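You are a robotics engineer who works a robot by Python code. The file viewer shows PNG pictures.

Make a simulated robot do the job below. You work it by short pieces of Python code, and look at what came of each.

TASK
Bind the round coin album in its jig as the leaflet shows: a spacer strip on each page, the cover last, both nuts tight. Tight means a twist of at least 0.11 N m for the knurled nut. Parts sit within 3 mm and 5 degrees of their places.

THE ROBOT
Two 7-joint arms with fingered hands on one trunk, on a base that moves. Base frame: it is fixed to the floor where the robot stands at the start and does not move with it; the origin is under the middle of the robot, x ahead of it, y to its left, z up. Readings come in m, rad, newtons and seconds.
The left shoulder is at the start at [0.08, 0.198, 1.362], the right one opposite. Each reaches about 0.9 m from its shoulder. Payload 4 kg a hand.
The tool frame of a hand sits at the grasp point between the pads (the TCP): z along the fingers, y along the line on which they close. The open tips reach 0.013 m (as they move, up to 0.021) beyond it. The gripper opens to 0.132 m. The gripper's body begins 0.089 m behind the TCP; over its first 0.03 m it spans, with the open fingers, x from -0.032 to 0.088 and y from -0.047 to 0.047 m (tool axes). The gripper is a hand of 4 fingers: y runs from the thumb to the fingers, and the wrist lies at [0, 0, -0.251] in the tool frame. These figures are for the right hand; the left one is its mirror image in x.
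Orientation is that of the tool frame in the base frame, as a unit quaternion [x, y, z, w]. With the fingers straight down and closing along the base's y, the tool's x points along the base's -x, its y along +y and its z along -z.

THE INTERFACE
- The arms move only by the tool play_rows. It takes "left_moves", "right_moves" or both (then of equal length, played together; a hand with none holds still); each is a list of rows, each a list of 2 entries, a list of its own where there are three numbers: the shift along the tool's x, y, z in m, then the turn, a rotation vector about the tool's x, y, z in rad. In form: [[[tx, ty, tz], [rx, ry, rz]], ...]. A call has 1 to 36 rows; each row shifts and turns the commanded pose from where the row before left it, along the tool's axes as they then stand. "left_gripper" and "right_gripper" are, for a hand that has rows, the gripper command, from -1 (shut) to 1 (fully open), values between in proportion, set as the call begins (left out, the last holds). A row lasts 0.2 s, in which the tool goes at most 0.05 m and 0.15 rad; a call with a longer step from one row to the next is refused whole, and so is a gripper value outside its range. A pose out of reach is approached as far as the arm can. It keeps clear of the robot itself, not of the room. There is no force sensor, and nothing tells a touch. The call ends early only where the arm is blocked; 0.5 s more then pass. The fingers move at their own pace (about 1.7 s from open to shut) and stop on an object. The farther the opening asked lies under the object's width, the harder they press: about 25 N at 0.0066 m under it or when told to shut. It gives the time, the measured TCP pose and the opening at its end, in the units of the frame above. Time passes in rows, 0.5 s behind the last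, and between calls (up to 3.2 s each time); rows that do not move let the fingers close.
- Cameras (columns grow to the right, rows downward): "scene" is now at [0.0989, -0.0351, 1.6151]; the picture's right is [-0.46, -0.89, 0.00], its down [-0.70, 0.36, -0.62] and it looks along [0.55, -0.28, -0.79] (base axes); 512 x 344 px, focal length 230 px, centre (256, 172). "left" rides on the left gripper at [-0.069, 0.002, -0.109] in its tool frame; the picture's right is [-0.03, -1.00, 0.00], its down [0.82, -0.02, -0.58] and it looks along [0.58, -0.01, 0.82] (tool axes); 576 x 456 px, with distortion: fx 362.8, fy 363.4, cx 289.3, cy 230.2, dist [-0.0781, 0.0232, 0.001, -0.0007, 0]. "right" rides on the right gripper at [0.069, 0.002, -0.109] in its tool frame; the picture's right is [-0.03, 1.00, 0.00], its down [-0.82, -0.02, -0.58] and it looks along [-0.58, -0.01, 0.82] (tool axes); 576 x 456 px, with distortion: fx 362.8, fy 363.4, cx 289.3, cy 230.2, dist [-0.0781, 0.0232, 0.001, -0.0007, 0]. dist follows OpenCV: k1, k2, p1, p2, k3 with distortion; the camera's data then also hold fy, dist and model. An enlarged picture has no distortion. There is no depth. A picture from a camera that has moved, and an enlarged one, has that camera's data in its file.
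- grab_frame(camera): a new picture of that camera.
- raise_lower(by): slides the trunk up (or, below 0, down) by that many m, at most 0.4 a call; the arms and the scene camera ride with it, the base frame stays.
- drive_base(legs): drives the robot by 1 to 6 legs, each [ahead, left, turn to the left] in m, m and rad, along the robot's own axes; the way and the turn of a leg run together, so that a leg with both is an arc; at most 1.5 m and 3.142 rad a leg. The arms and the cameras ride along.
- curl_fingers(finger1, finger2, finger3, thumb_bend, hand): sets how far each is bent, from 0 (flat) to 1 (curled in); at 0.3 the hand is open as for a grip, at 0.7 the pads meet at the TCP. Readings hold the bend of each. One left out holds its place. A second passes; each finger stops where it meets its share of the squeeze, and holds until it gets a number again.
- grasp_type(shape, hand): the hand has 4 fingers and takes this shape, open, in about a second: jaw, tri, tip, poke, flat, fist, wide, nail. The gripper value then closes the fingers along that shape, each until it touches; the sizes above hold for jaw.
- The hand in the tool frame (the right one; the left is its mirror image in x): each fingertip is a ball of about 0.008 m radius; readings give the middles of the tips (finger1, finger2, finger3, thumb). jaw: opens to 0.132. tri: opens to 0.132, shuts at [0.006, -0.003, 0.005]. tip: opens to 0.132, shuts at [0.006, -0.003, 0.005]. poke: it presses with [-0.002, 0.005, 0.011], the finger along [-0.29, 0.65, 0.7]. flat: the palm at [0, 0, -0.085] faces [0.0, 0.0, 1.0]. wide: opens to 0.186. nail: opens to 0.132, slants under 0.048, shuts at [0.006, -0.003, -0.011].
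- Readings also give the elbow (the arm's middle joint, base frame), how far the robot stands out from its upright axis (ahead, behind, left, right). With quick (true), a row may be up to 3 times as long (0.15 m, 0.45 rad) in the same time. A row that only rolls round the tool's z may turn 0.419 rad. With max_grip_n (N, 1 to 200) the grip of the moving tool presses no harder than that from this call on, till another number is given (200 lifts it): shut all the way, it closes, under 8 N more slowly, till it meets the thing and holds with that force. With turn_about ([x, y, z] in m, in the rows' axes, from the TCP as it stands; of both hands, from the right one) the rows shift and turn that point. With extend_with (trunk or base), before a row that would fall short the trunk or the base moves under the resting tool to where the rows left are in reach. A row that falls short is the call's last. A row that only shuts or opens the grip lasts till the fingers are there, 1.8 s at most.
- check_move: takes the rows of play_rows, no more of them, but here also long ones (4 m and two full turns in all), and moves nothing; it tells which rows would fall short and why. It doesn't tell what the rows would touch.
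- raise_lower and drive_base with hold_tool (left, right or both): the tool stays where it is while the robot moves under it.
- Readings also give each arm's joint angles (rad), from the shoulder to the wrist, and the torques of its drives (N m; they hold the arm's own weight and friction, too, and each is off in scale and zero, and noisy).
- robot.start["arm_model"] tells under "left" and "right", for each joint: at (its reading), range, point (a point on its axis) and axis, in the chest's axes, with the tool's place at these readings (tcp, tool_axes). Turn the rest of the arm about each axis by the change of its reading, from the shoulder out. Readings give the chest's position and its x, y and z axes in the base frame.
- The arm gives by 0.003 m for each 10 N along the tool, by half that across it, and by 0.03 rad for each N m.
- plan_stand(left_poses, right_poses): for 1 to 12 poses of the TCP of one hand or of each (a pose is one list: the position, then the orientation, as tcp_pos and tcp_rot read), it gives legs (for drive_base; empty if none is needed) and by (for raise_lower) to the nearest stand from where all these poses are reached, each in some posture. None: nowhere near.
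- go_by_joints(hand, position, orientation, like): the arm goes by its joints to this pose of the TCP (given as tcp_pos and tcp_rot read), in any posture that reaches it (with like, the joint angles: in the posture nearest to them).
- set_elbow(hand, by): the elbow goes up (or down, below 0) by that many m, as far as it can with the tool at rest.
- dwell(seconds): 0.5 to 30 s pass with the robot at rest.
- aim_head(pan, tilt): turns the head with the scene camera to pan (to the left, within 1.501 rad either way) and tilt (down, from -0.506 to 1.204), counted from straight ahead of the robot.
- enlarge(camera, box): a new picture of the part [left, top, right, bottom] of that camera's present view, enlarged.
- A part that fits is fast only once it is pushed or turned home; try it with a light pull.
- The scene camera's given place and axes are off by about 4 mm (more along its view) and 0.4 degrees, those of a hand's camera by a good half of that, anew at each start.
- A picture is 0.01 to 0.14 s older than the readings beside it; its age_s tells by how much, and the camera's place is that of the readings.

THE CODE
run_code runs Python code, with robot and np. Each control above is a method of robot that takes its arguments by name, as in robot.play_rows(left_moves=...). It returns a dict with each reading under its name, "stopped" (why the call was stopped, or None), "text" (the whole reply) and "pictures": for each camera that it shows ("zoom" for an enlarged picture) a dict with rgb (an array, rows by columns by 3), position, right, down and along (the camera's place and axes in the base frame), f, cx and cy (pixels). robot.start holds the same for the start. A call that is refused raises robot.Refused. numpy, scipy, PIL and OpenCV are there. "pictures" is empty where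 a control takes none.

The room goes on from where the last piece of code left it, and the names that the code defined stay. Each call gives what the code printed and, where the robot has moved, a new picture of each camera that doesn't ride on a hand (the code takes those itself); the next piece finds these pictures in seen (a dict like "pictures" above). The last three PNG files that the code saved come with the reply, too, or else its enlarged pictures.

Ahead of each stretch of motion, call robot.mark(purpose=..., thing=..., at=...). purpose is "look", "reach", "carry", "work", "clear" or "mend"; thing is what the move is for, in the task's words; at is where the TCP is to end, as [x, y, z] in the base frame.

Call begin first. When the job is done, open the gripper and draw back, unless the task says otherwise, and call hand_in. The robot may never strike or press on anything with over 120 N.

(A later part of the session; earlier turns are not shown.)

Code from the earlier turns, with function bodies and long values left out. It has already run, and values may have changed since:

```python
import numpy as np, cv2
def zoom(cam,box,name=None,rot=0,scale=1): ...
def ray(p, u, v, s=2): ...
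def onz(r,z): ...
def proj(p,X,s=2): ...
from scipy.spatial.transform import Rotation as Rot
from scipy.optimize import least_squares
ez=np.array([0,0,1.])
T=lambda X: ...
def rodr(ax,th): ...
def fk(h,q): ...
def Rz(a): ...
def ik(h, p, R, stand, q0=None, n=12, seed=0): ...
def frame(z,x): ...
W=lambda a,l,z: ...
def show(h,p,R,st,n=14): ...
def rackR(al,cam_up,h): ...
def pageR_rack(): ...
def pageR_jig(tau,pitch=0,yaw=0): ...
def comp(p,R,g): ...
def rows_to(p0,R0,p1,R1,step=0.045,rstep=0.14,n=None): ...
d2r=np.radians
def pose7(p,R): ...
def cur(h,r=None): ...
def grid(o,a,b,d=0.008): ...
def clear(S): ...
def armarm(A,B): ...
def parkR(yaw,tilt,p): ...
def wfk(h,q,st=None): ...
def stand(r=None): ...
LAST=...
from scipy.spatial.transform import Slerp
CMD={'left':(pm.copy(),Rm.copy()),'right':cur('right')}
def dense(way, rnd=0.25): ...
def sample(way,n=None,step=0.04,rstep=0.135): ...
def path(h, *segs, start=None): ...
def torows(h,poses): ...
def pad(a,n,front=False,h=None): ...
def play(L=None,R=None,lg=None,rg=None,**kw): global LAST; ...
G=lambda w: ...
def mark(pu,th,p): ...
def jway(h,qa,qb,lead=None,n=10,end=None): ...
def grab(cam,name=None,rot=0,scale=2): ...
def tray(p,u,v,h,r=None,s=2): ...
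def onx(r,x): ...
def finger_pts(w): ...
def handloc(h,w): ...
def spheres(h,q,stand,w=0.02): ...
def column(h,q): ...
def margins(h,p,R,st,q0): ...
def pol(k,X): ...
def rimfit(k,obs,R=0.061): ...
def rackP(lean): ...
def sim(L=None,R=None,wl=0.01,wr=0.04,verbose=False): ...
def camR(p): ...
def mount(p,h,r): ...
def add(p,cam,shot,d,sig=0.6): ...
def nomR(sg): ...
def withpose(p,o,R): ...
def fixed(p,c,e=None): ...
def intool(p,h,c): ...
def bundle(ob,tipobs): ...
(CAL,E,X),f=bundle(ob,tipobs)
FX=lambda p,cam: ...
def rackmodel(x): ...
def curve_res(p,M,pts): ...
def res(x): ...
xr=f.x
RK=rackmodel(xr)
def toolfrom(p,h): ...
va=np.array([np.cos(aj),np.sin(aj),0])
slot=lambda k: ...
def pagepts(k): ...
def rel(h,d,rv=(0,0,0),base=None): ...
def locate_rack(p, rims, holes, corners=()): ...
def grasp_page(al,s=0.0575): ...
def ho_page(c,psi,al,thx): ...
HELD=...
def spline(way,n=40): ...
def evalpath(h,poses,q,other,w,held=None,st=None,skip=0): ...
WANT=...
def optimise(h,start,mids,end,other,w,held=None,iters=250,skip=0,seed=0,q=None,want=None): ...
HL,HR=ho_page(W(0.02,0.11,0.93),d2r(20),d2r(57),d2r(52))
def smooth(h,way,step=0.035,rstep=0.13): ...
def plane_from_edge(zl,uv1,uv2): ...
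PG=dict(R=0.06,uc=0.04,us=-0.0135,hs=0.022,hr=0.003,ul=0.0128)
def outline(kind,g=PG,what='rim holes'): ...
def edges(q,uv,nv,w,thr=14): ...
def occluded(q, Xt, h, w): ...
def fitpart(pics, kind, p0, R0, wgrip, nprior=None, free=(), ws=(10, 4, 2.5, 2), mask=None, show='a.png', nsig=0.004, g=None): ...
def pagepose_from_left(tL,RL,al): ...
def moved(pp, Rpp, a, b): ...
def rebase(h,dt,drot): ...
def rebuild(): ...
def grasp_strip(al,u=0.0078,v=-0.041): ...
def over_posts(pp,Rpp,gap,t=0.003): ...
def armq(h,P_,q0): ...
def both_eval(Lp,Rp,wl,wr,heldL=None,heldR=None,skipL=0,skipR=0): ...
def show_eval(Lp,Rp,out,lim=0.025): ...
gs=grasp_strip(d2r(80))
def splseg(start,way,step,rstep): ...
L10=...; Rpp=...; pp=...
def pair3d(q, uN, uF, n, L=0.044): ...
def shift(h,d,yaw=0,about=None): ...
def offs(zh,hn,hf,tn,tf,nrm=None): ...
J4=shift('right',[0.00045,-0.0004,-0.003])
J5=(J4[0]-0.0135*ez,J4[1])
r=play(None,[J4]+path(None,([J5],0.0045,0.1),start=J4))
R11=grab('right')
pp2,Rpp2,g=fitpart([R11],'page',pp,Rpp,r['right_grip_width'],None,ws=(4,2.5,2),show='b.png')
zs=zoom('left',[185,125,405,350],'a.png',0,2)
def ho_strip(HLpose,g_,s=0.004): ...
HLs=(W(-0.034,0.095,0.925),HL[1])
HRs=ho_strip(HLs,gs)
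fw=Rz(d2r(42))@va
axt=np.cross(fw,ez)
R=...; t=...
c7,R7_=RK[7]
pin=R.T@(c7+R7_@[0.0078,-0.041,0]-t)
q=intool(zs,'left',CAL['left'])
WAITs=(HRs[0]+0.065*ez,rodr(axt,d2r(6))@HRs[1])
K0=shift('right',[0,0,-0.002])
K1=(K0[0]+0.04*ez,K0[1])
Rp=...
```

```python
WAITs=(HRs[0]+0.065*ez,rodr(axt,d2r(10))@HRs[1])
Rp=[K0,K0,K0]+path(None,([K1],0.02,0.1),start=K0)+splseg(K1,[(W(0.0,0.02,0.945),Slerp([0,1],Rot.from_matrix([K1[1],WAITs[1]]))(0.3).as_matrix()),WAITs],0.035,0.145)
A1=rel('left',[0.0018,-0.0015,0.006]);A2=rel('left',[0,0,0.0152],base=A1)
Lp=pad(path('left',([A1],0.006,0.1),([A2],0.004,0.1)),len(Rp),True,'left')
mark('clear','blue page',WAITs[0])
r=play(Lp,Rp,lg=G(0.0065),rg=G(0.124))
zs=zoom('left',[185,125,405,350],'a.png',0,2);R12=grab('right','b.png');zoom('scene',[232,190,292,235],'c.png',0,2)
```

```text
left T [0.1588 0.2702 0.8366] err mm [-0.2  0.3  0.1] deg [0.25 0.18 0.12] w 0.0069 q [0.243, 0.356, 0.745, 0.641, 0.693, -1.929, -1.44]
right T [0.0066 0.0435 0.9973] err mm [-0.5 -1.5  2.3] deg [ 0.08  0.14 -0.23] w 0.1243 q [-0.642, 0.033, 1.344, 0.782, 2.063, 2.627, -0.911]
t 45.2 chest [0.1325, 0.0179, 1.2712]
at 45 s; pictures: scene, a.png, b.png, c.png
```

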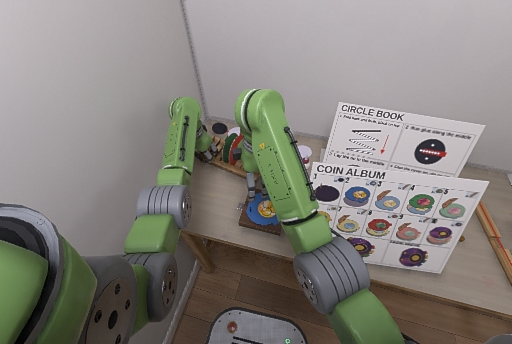

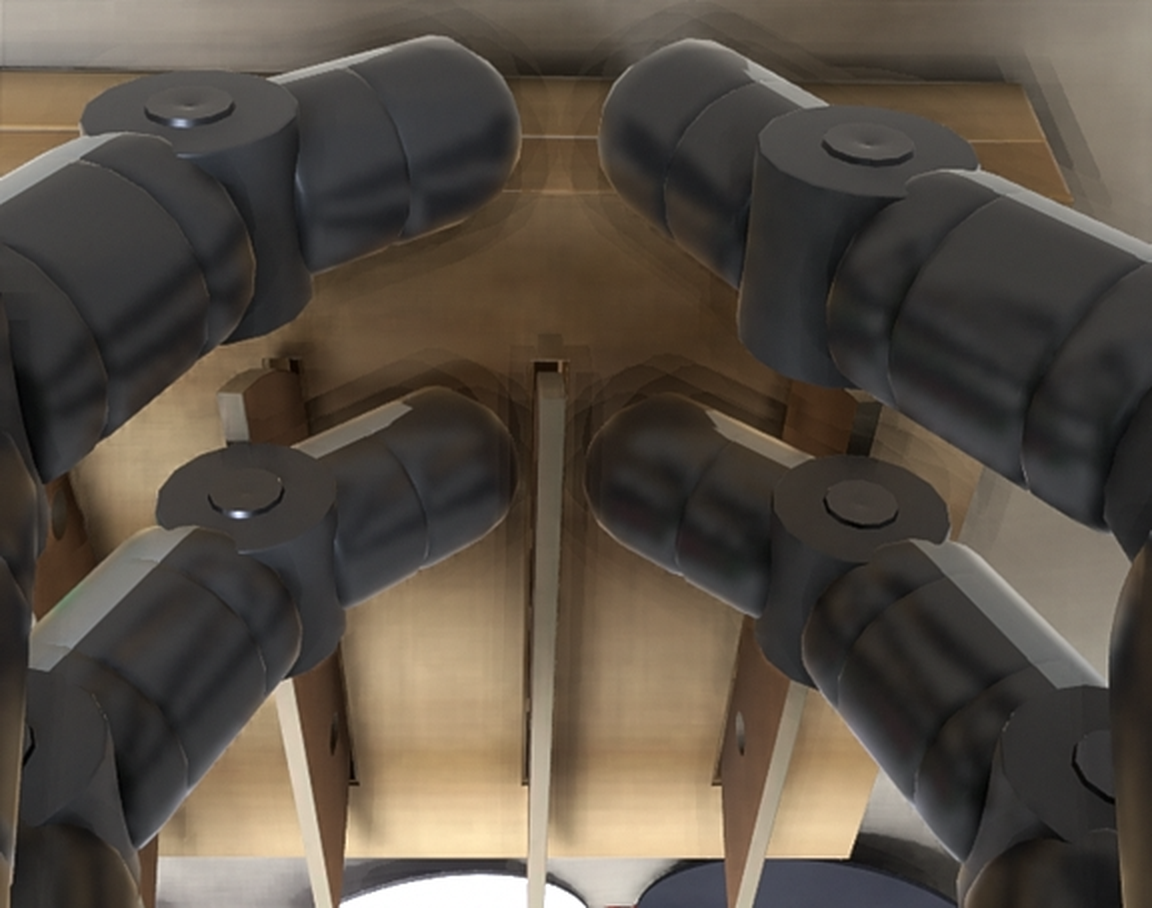

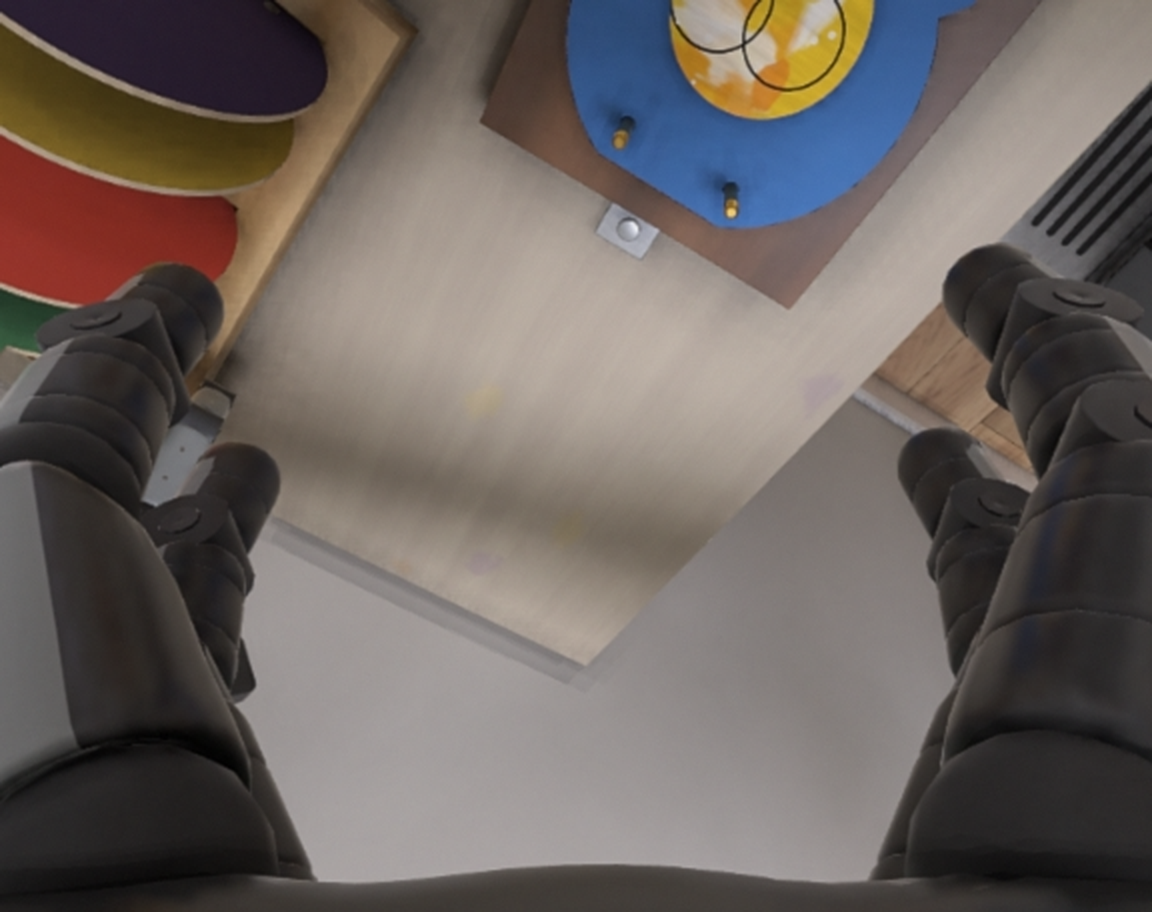

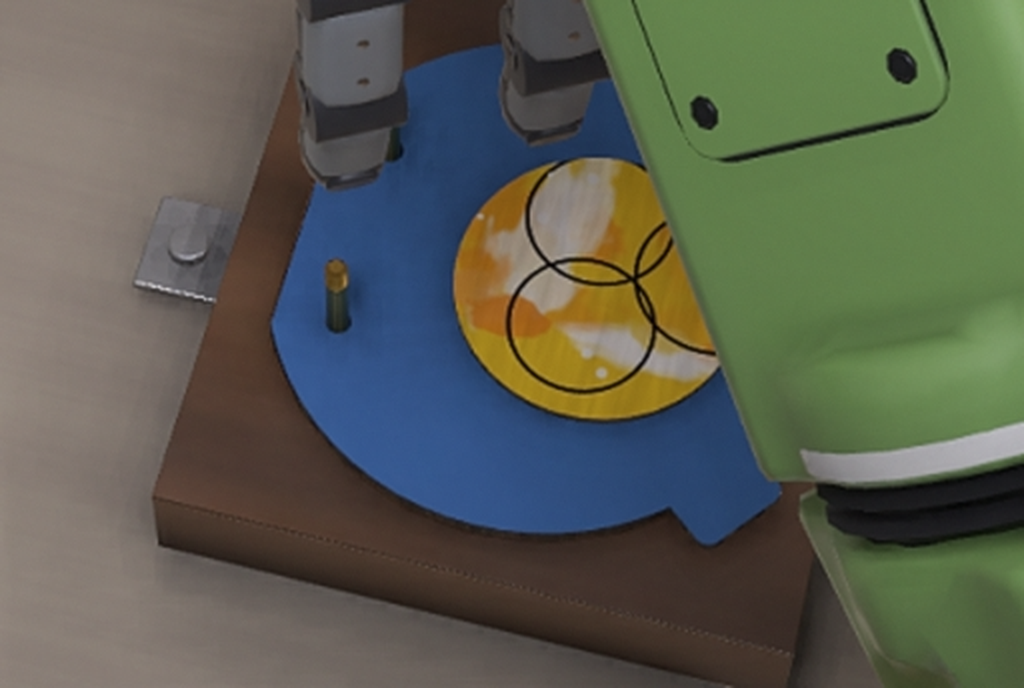

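```python
t,R=locate_rack(zs,{},[(6,1,1,(335,738)),(8,1,-1,(740,733))],[(7,-1,(551,397)),(6,-1,(231,393)),(8,-1,(868,402))])
print('ball centre in strip frame',R7_.T@(t+R@[0.018,0,0.005]-c7))
spts=np.array([[u,v,0] for u in(-0.013,0,0.012) for v in np.linspace(-1,1,9)*(0.027 if u<-0.01 else 0.044 if u==0 else 0.052)])
HELD['strip']=np.c_[(spts-gs[0])@gs[1],np.full(len(spts),0.002)]
SW=spheres('right',LAST['right_joint angles'],stand(),0.05)
up7=(CMD['left'][0]+0.035*ez,CMD['left'][1]);q7=armq('left',up7,LAST['left_joint angles'])
sl=Slerp([0,1],Rot.from_matrix([up7[1],HLs[1]]))
m1=(W(0.08,0.235,0.96),sl(0.25).as_matrix());m2=(W(-0.02,0.19,0.97),sl(0.7).as_matrix())
midsS=optimise('left',up7,[m1,m2],HLs,SW,0.002,HELD['strip'],q=q7,iters=450,want=dict(WANT,hpages=0.02,pages=0.02,arms=0.022))
print([T(m[0]) for m in midsS])
```

```text
corr [ 3.0776 -2.6105 -1.19   -2.4912 -4.2358 -0.3012] rms 1.3486702483693314
ball centre in strip frame [ 0.0054 -0.0352  0.0003]
449 cost 0.009 rows 13.4 {'pages': 0.03, 'hpages': 0.026, 'arms': 0.022, 'col': 0.017}
[array([0.116 , 0.232 , 0.9887]), array([-0.0092,  0.1935,  0.9861])]
at 45 s; pictures: none, as the robot has not moved
```

```python
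q=intool(zs,'left',CAL['left']);pr_=proj(q,np.array([0.0073,0,-0.0019]));print('corner predicted',pr_,'seen (551,397)')
if abs(pr_[0,1]-397)<20:
    mark('reach','spacer strip',CMD['left'][0])
    r=play([CMD['left']],lg=-1);print(r['left_fingertips'])
    mark('carry','spacer strip',up7[0])
    r=play(path('left',([up7],0.009,0.1)));print(r['left_fingertips'])
    zs=zoom('left',[185,125,405,370],'a.png',0,2)
```

```text
corner predicted [[553.3494 424.3065]] seen (551,397)
at 45 s; pictures: none, as the robot has not moved
```

```python
# slot ends seen from the pre-grasp picture (pose there: corner fit) -> room points
prevT=(c7+R7_@[0.0078,-0.041,0]);Rprev=toolfrom(L10,'left')[1];Rprev=Rot.from_rotvec([0.00034,0.00056,-0.00313]).as_matrix()@Rprev;tprev=prevT-Rprev@np.array([0.0198,-0.0016,0.0262])
ZR=0.8247
def wray(q,uv,t,R): o,d=ray(q,*uv);return t+R@o,R@d
SL=[onz(wray(q,uv,tprev,Rprev),ZR) for uv in[(562,297),(538,703),(381,705),(713,705),(836,776)]]
print(np.array([R7_.T@(x-c7) for x in SL]))
seen_=np.array([(551,360),(526,785),(352,783),(717,784),(850,857)],float)
t0,R0_=toolfrom(zs,'left')
def res(x):
    t=t0+x[:3];R=Rot.from_rotvec(x[3:]).as_matrix()@R0_
    e=(proj(q,(np.array(SL+[c7+R7_@[xr[8],-xr[9],0]])-t)@R)-np.vstack([seen_,(551,397)])).ravel()/2
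    return np.r_[e,x[:3]/0.002,x[3:]/0.003]
f=least_squares(res,np.zeros(6),x_scale=0.001);t=t0+f.x[:3];R=Rot.from_rotvec(f.x[3:]).as_matrix()@R0_
ball=R7_.T@(t+R@[0.018,0,0.005]-c7);print(f.x*1e3,np.round(f.fun,1),'ball',ball)
if 0.004<ball[0]<0.0097 and ball[1]<-0.0365:
    mark('reach','spacer strip',CMD['left'][0])
    r=play([CMD['left']],lg=-1);print(r['left_fingertips'])
    mark('carry','spacer strip',up7[0])
    r=play(path('left',([up7],0.009,0.1)));print(r['left_fingertips'])
    zs=zoom('left',[185,125,405,370],'a.png',0,2)
```

```text
[[-0.003  -0.043  -0.0004]
 [-0.003   0.0399 -0.0017]
 [-0.0026  0.0408 -0.0265]
 [-0.0034  0.0401  0.026 ]
 [-0.0038  0.0607  0.049 ]]
[-0.0261 -1.1004  2.378  -2.4347 -1.1892  0.4148] [-1.4 -0.5 -0.3 -0.8  1.   1.3 -0.3  0.7 -0.2 -0.2  1.1 -0.2 -0.  -0.6  1.2 -0.8 -0.4  0.1] ball [ 0.0089 -0.0386  0.0001]
left T [0.1588 0.27   0.8362] err mm [-0.3  0.1 -0.3] deg [0.25 0.17 0.09] w 0.0 q [0.243, 0.356, 0.745, 0.641, 0.691, -1.929, -1.44]
t 46.1 chest [0.1326, 0.0178, 1.2712]
[[-0.0173, 0.0055, 0.0035], [0.0182, 0.0056, 0.005], [0.0179, -0.0072, 0.0056], [-0.0182, -0.0042, 0.0049]]
left T [0.1592 0.2694 0.8724] err mm [-0.1 -0.6  0.9] deg [0.25 0.17 0.09] w 0.0 q [0.243, 0.351, 0.831, 0.634, 0.747, -2.032, -1.381]
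t 47.4 chest [0.1325, 0.0178, 1.2712]
[[-0.0173, 0.0055, 0.0035], [0.0176, 0.005, 0.0043], [0.0182, -0.006, 0.0036], [-0.0184, -0.003, 0.004]]
at 47 s; pictures: scene, a.png
```

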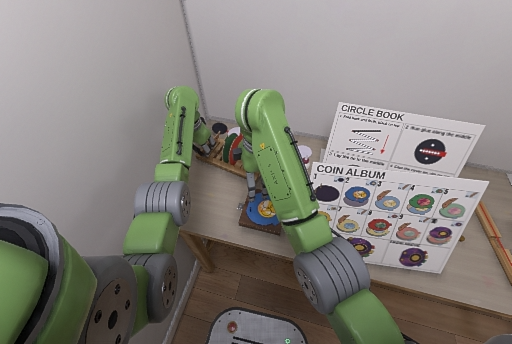

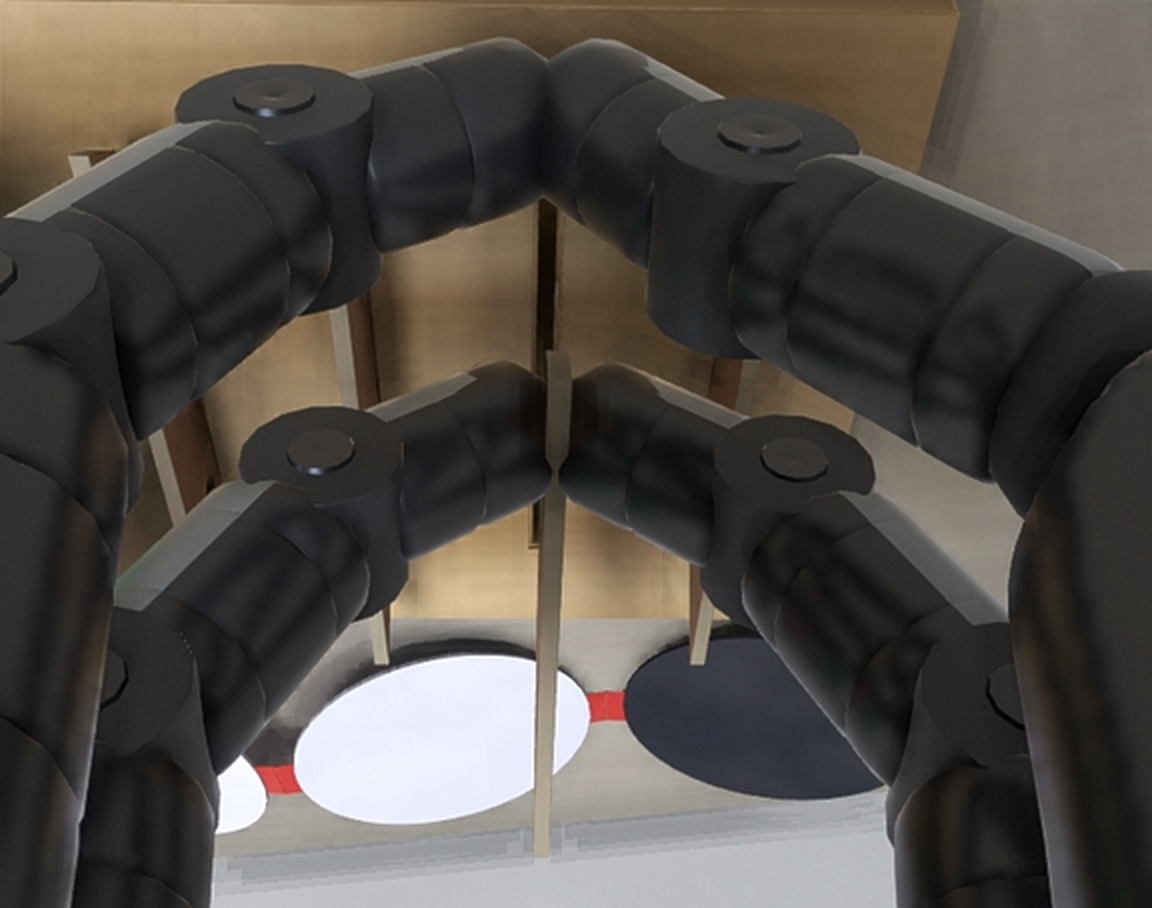

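```python
Lp=smooth('left',midsS+[HLs],0.032,0.125);Rp=[CMD['right']]*len(Lp)
out=both_eval(Lp,Rp,0.002,0.04,HELD['strip'],None)
def worst_of(out,i0=0):
    w={}
    for a,b,_,_ in out[i0:]:
        for k,v in a.items():w['L'+k]=min(w.get('L'+k,9),v)
        for k,v in b.items():w['R'+k]=min(w.get('R'+k,9),v)
    print({k:round(float(v),3) for k,v in w.items() if v<0.04});return min(w.values())
if worst_of(out)>0.01:
    mark('carry','spacer strip',HLs[0])
    r=play(Lp,Rp,rg=G(0.040))
    zs=zoom('left',[185,125,405,370],'a.png',0,2);R13=grab('right','b.png');zoom('scene',[200,150,300,235],'c.png',0,2)
```

```text
{'Lpages': 0.029, 'Lhpages': 0.026, 'Larms': 0.018, 'Lcol': 0.016, 'Rq6': 0.036}
left T [-0.0338  0.0946  0.9263] err mm [ 0.  -0.5  1.3] deg [ 0.17  0.06 -0.03] w 0.0 q [-0.782, -0.735, 0.382, 1.904, -1.227, -1.274, -1.197]
right T [0.0069 0.0432 0.9968] err mm [-0.3 -1.8  1.8] deg [ 0.16  0.22 -0.22] w 0.0395 q [-0.641, 0.049, 1.361, 0.754, 2.049, 2.644, -0.927]
t 50.9 chest [0.131, 0.0173, 1.2623]
at 51 s; pictures: scene, a.png, b.png, c.png
```

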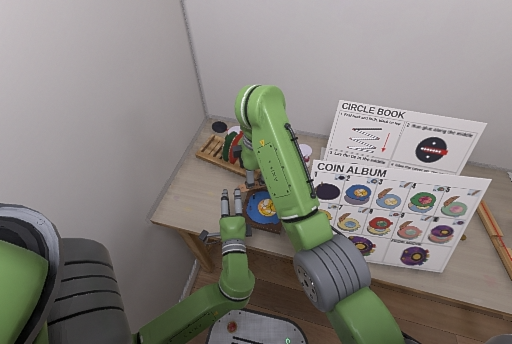

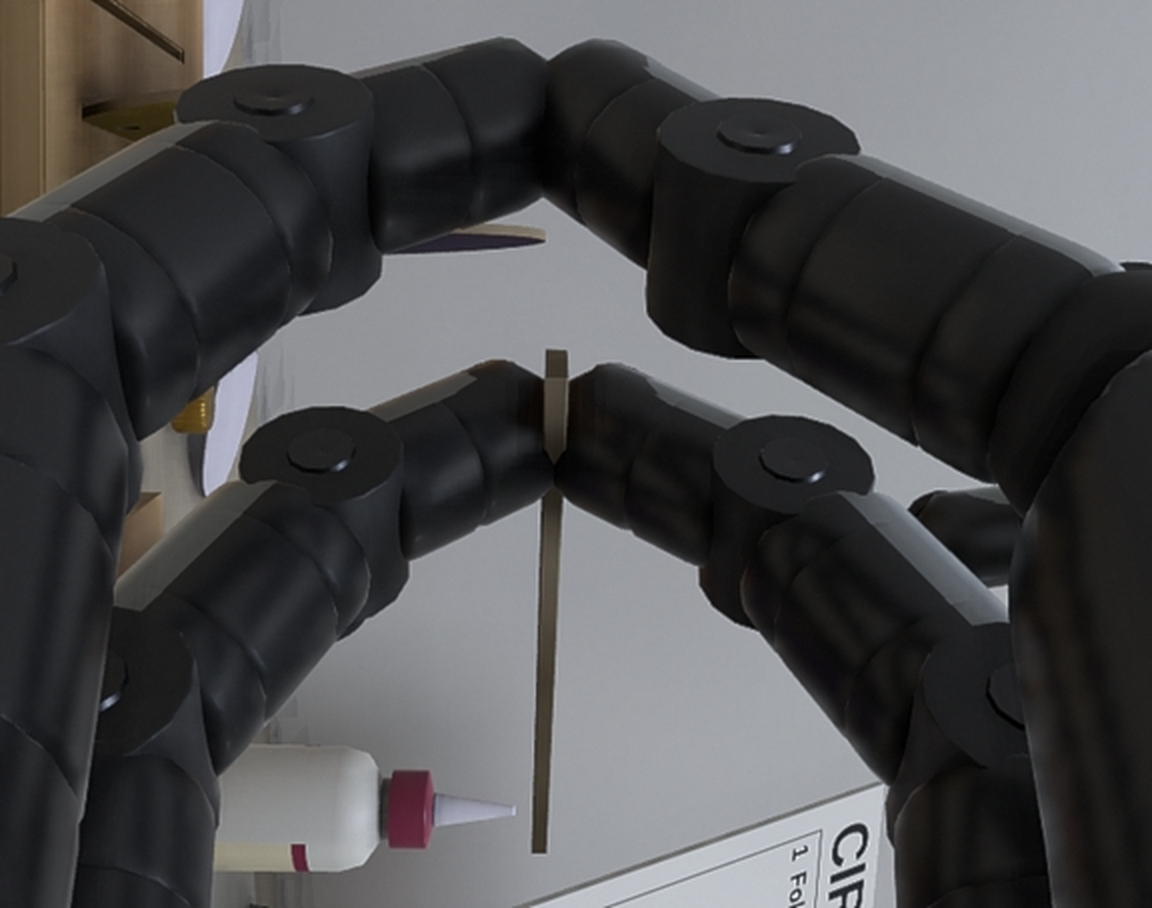

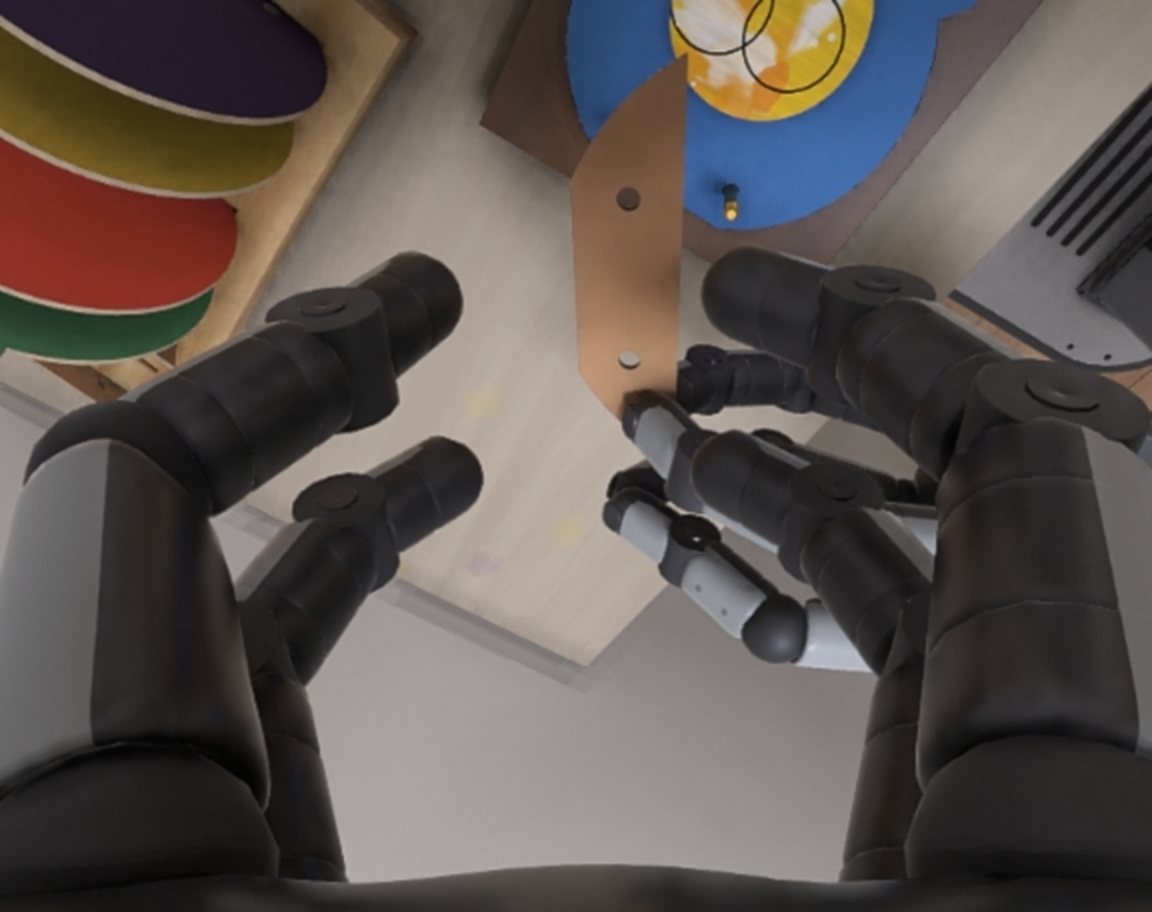

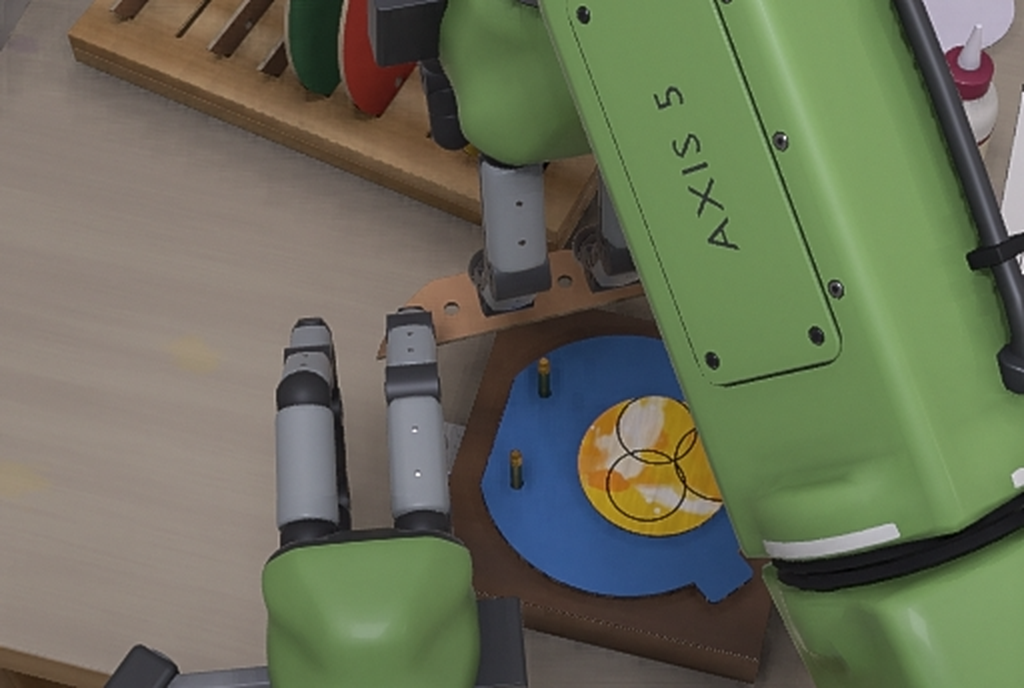

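```python
def avgpose(h,pic,r=None):
    a=toolfrom(pic,h);b=cur(h,r);return (a[0]+b[0])/2,Rot.from_matrix([a[1],b[1]]).mean().as_matrix()
def init_from_holes(pic,uN,uF,npri):
    hN,hF=pair3d(intool(pic,'right',CAL['right']),uN,uF,npri);v_=(hF-hN)/np.linalg.norm(hF-hN)
    return (hN+hF)/2,np.stack([np.cross(v_,npri),v_,npri],1)
o,n=plane_from_edge(zs,(556,352),(539,852));tL,RL=avgpose('left',zs);tR,RR=avgpose('right',R13);npri=RR.T@RL@n;print('n room',RL@n)
p0,R0p=init_from_holes(R13,(629,359),(628,199),npri)
zq=zoom('right',[265,15,375,215])
pp,Rpp,g=fitpart([R13,zq],'strip',p0,R0p,0.04,npri,free=('ul','us'),ws=(4,2.5,2),mask=lambda P:P[:,1]>-0.03,show='b.png')
print(p0,pp,Rpp[:,2])
pw=tR+RR@pp;print('height of top face over the plane from the left camera',(RL.T@(pw-tL)-o)@n,'ball in strip frame',(RR@Rpp).T@(tL+RL@[0.018,0,0.005]-pw))
```

```text
n room [-0.0176 -0.0053  0.9998]
fit n [94, 93] med res 0.76 inliers 0.84 {'ul': np.float64(0.0155), 'us': np.float64(-0.01416)}
[-0.0051  0.012   0.0689] [-0.0046  0.0121  0.0675] [-0.033  -0.1481 -0.9884]
height of top face over the plane from the left camera 0.001357179482949923 ball in strip frame [ 0.0064 -0.0383 -0.0015]
at 51 s; pictures: b.png
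```

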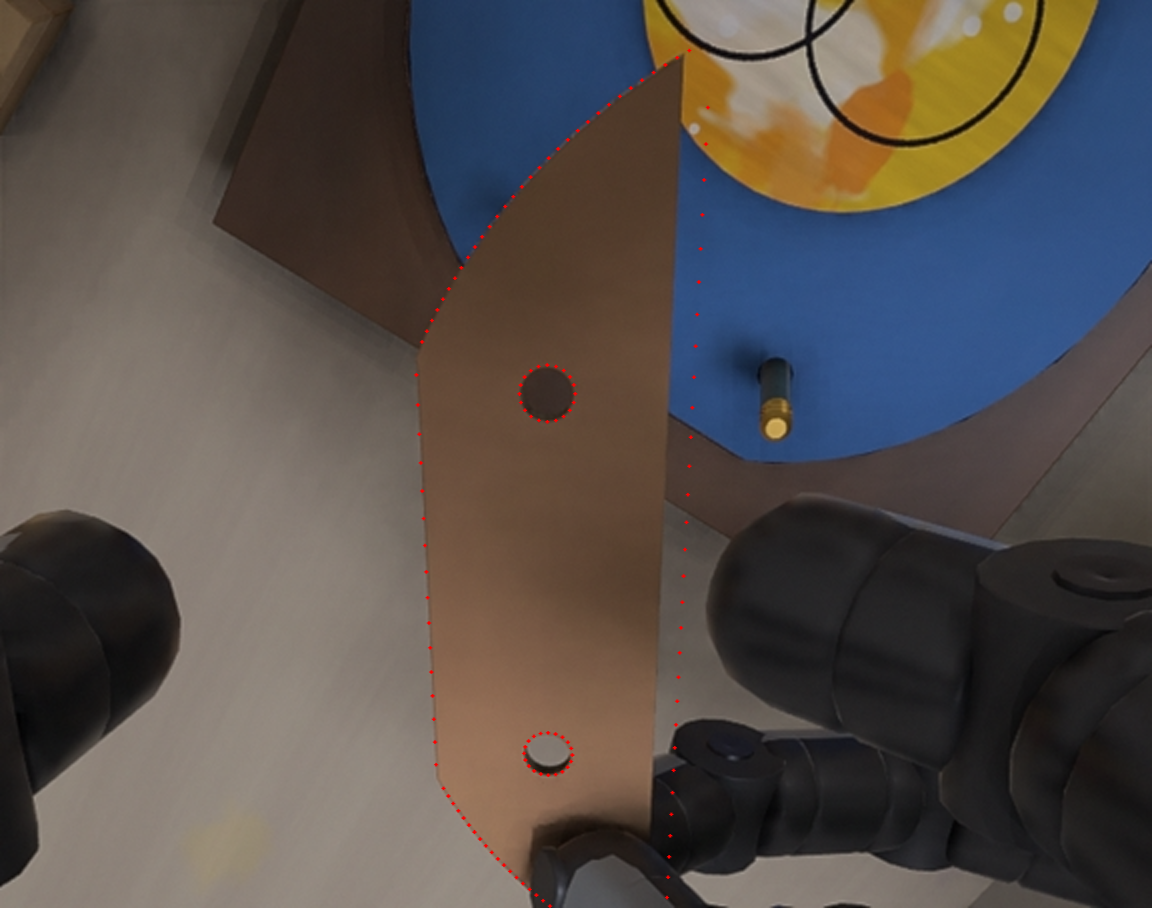

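```python
def outline(kind,g=PG,what='rim holes'):
    P=[];N=[];K=[]
    R,uc,us=g['R'],g['uc'],g['us'];a0=0.451
    ts=np.linspace(a0+0.03,2*np.pi-a0-0.03,110) if kind=='page' else np.r_[np.linspace(a0+0.03,1.04,22),-np.linspace(a0+0.03,1.04,22)]
    for t in ts:P.append([uc-R*np.cos(t),R*np.sin(t)]);N.append([-np.cos(t),np.sin(t)]);K.append(0)
    for v in np.linspace(-0.024,0.024,16):P.append([us,v]);N.append([-1,0]);K.append(1)
    if kind=='strip':
        for v in np.linspace(-0.049,0.049,32):P.append([g['ul'],v]);N.append([1,0]);K.append(4)
    for s in(-1,1):
        for t in np.linspace(0,2*np.pi,20,endpoint=False):P.append([g['hr']*np.cos(t),s*g['hs']+g['hr']*np.sin(t)]);N.append([-np.cos(t),-np.sin(t)]);K.append(2 if s<0 else 3)
    return np.c_[P,np.zeros(len(P))],np.c_[N,np.zeros(len(P))],np.array(K)
pp,Rpp,g=fitpart([R13,zq],'strip',p0,R0p,0.04,npri,free=('ul','us'),ws=(4,2.5,2),mask=lambda P:P[:,1]>-0.03,show='b.png')
print(p0,pp,Rpp[:,2])
pw=tR+RR@pp;print('top face over mid-plane',(RL.T@(pw-tL)-o)@n,'ball in strip frame',(RR@Rpp).T@(tL+RL@[0.018,0,0.005]-pw))
```

```text
fit n [104, 103] med res 0.76 inliers 0.86 {'ul': np.float64(0.01304), 'us': np.float64(-0.01413)}
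[-0.0051  0.012   0.0689] [-0.0048  0.012   0.0678] [-0.0323 -0.149  -0.9883]
top face over mid-plane 0.001035025008870675 ball in strip frame [ 0.0065 -0.0382 -0.0013]
at 51 s; pictures: b.png
```

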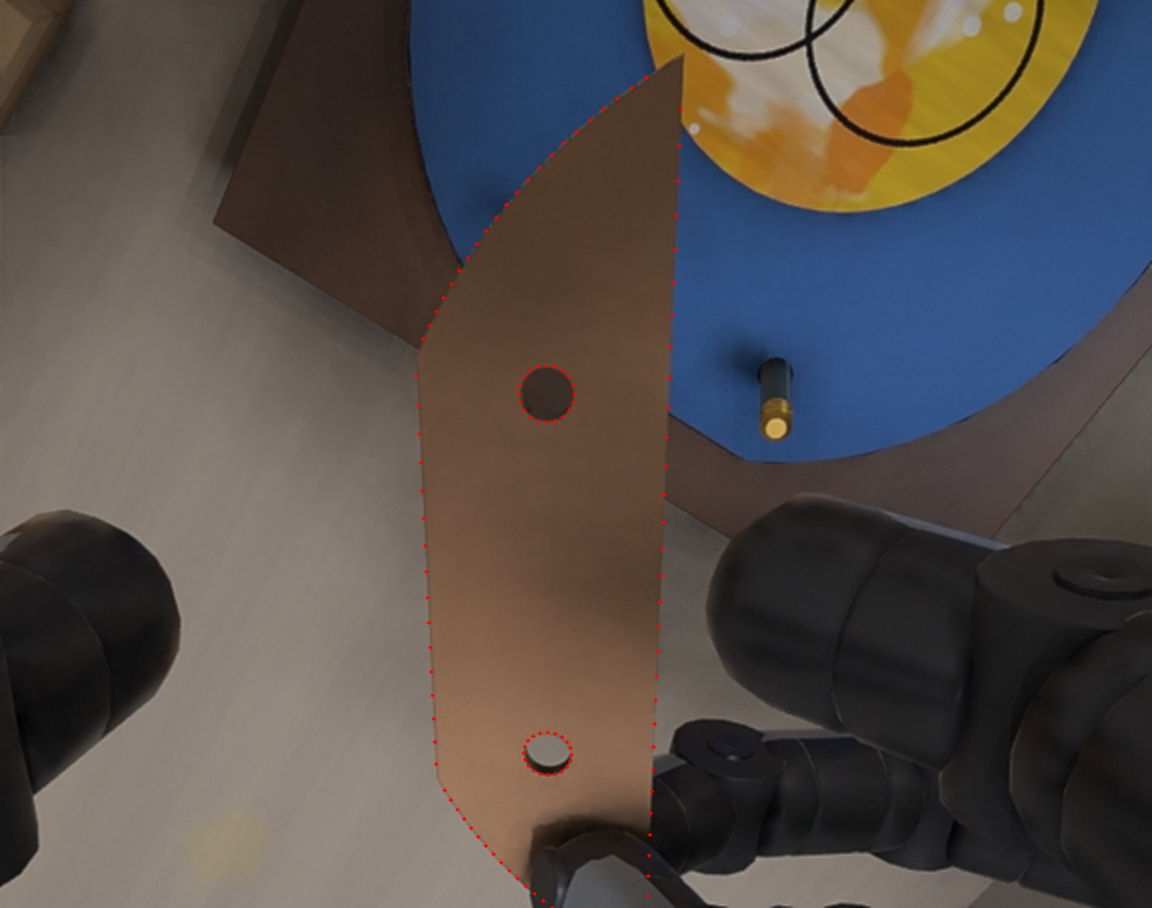

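```python
PG['ul']=0.013
gRs=(np.array([-0.0005,0.005,0.0035]),frame(-ez,np.array([0,1.,0])))
def target_from_part(pp,Rpp,gR):
    p,R=CMD['right'];a=comp(pp,Rpp,gR);return p+R@a[0],R@a[1]
start_=CMD['right'];B2=target_from_part(pp,Rpp,gRs);B1=rel('right',[0,0,-0.022],base=B2)
Rp=path('right',([B1],0.018,0.08),([B2],0.0075,0.1))
mark('reach','spacer strip',B2[0])
r=play(None,Rp)
R14=grab('right');zq=zoom('right',[230,60,370,270]);zs=zoom('left',[185,125,405,370],'a.png',0,2)
pp,Rpp=moved(pp,Rpp,start_,B2);npri=avgpose('right',R14)[1].T@RL@n
pp,Rpp,g=fitpart([R14,zq],'strip',pp,Rpp,0.04,npri,ws=(7,4,2.5,2),mask=lambda P:P[:,1]>-0.028,show='b.png');print(pp,Rpp)
```

```text
right T [0.0055 0.046  0.9311] err mm [-0.4 -0.9  1.2] deg [-0.24 -0.05 -0.22] w 0.0395 q [-0.651, 0.154, 1.145, 0.686, 2.1, 2.569, -0.876]
t 52.5 chest [0.1306, 0.0171, 1.2704]
fit n [103, 99] med res 0.68 inliers 0.81 {}
[-0.0043 -0.0001  0.0035] [[-0.0033  1.     -0.0008]
 [ 1.      0.0033 -0.0008]
 [-0.0008 -0.0008 -1.    ]]
at 52 s; pictures: scene, a.png, b.png
```

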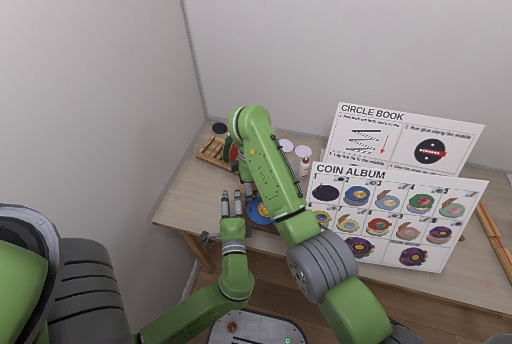

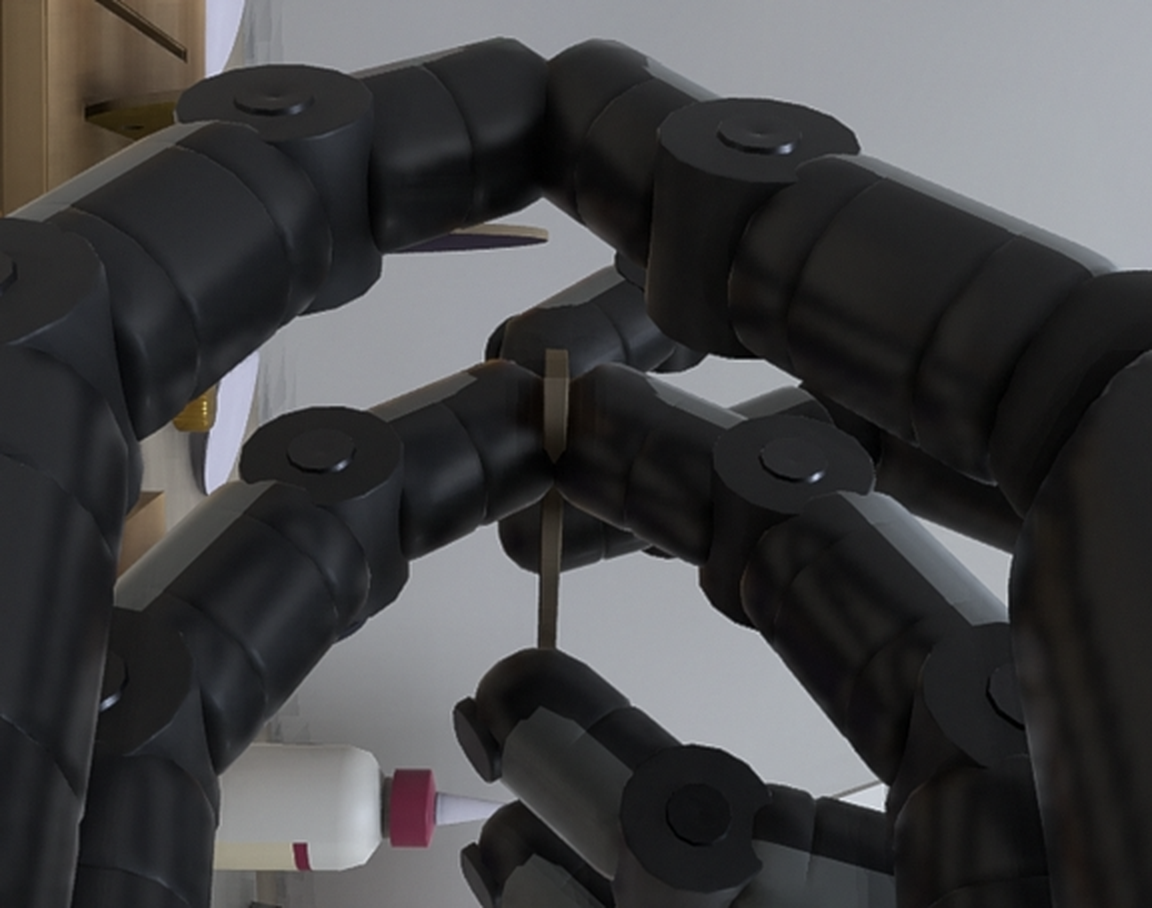

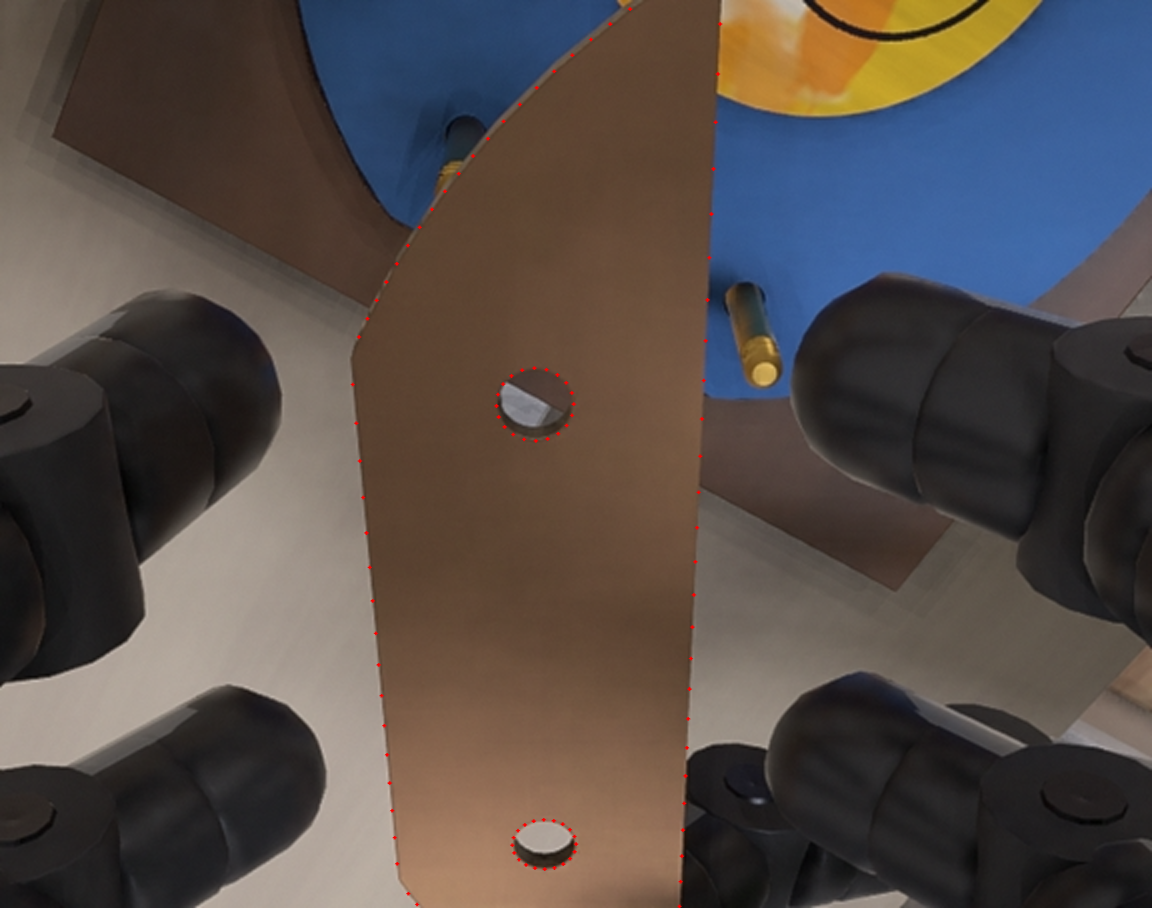

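```python
r=play(None,[CMD['right']],rg=-1,max_grip_n=6);print(r['right_fingertips'])
R15=grab('right');zq=zoom('right',[230,60,370,270]);zs=zoom('left',[185,125,405,370],'a.png',0,2)
pp,Rpp,g=fitpart([R15,zq],'strip',pp,Rpp,r['right_grip_width'],npri,ws=(4,2.5,2),mask=lambda P:P[:,1]>-0.028,show='b.png');print(pp,Rpp)
```

```text
right T [0.006  0.0458 0.9313] err mm [-0.1 -1.3  1.4] deg [-0.16  0.04 -0.29] w 0.0211 q [-0.651, 0.154, 1.145, 0.686, 2.101, 2.569, -0.876]
t 53.9 chest [0.1305, 0.0171, 1.2704]
[[0.0177, 0.0206, 0.005], [-0.0181, 0.0205, 0.0047], [-0.0178, -0.0193, 0.0048], [0.0183, -0.0178, 0.0058]]
fit n [26, 27] med res 0.41 inliers 0.82 {}
[-0.0058  0.0002  0.0051] [[ 0.0232  0.9997  0.0006]
 [ 0.9997 -0.0232 -0.0023]
 [-0.0023  0.0007 -1.    ]]
at 54 s; pictures: scene, a.png, b.png
```

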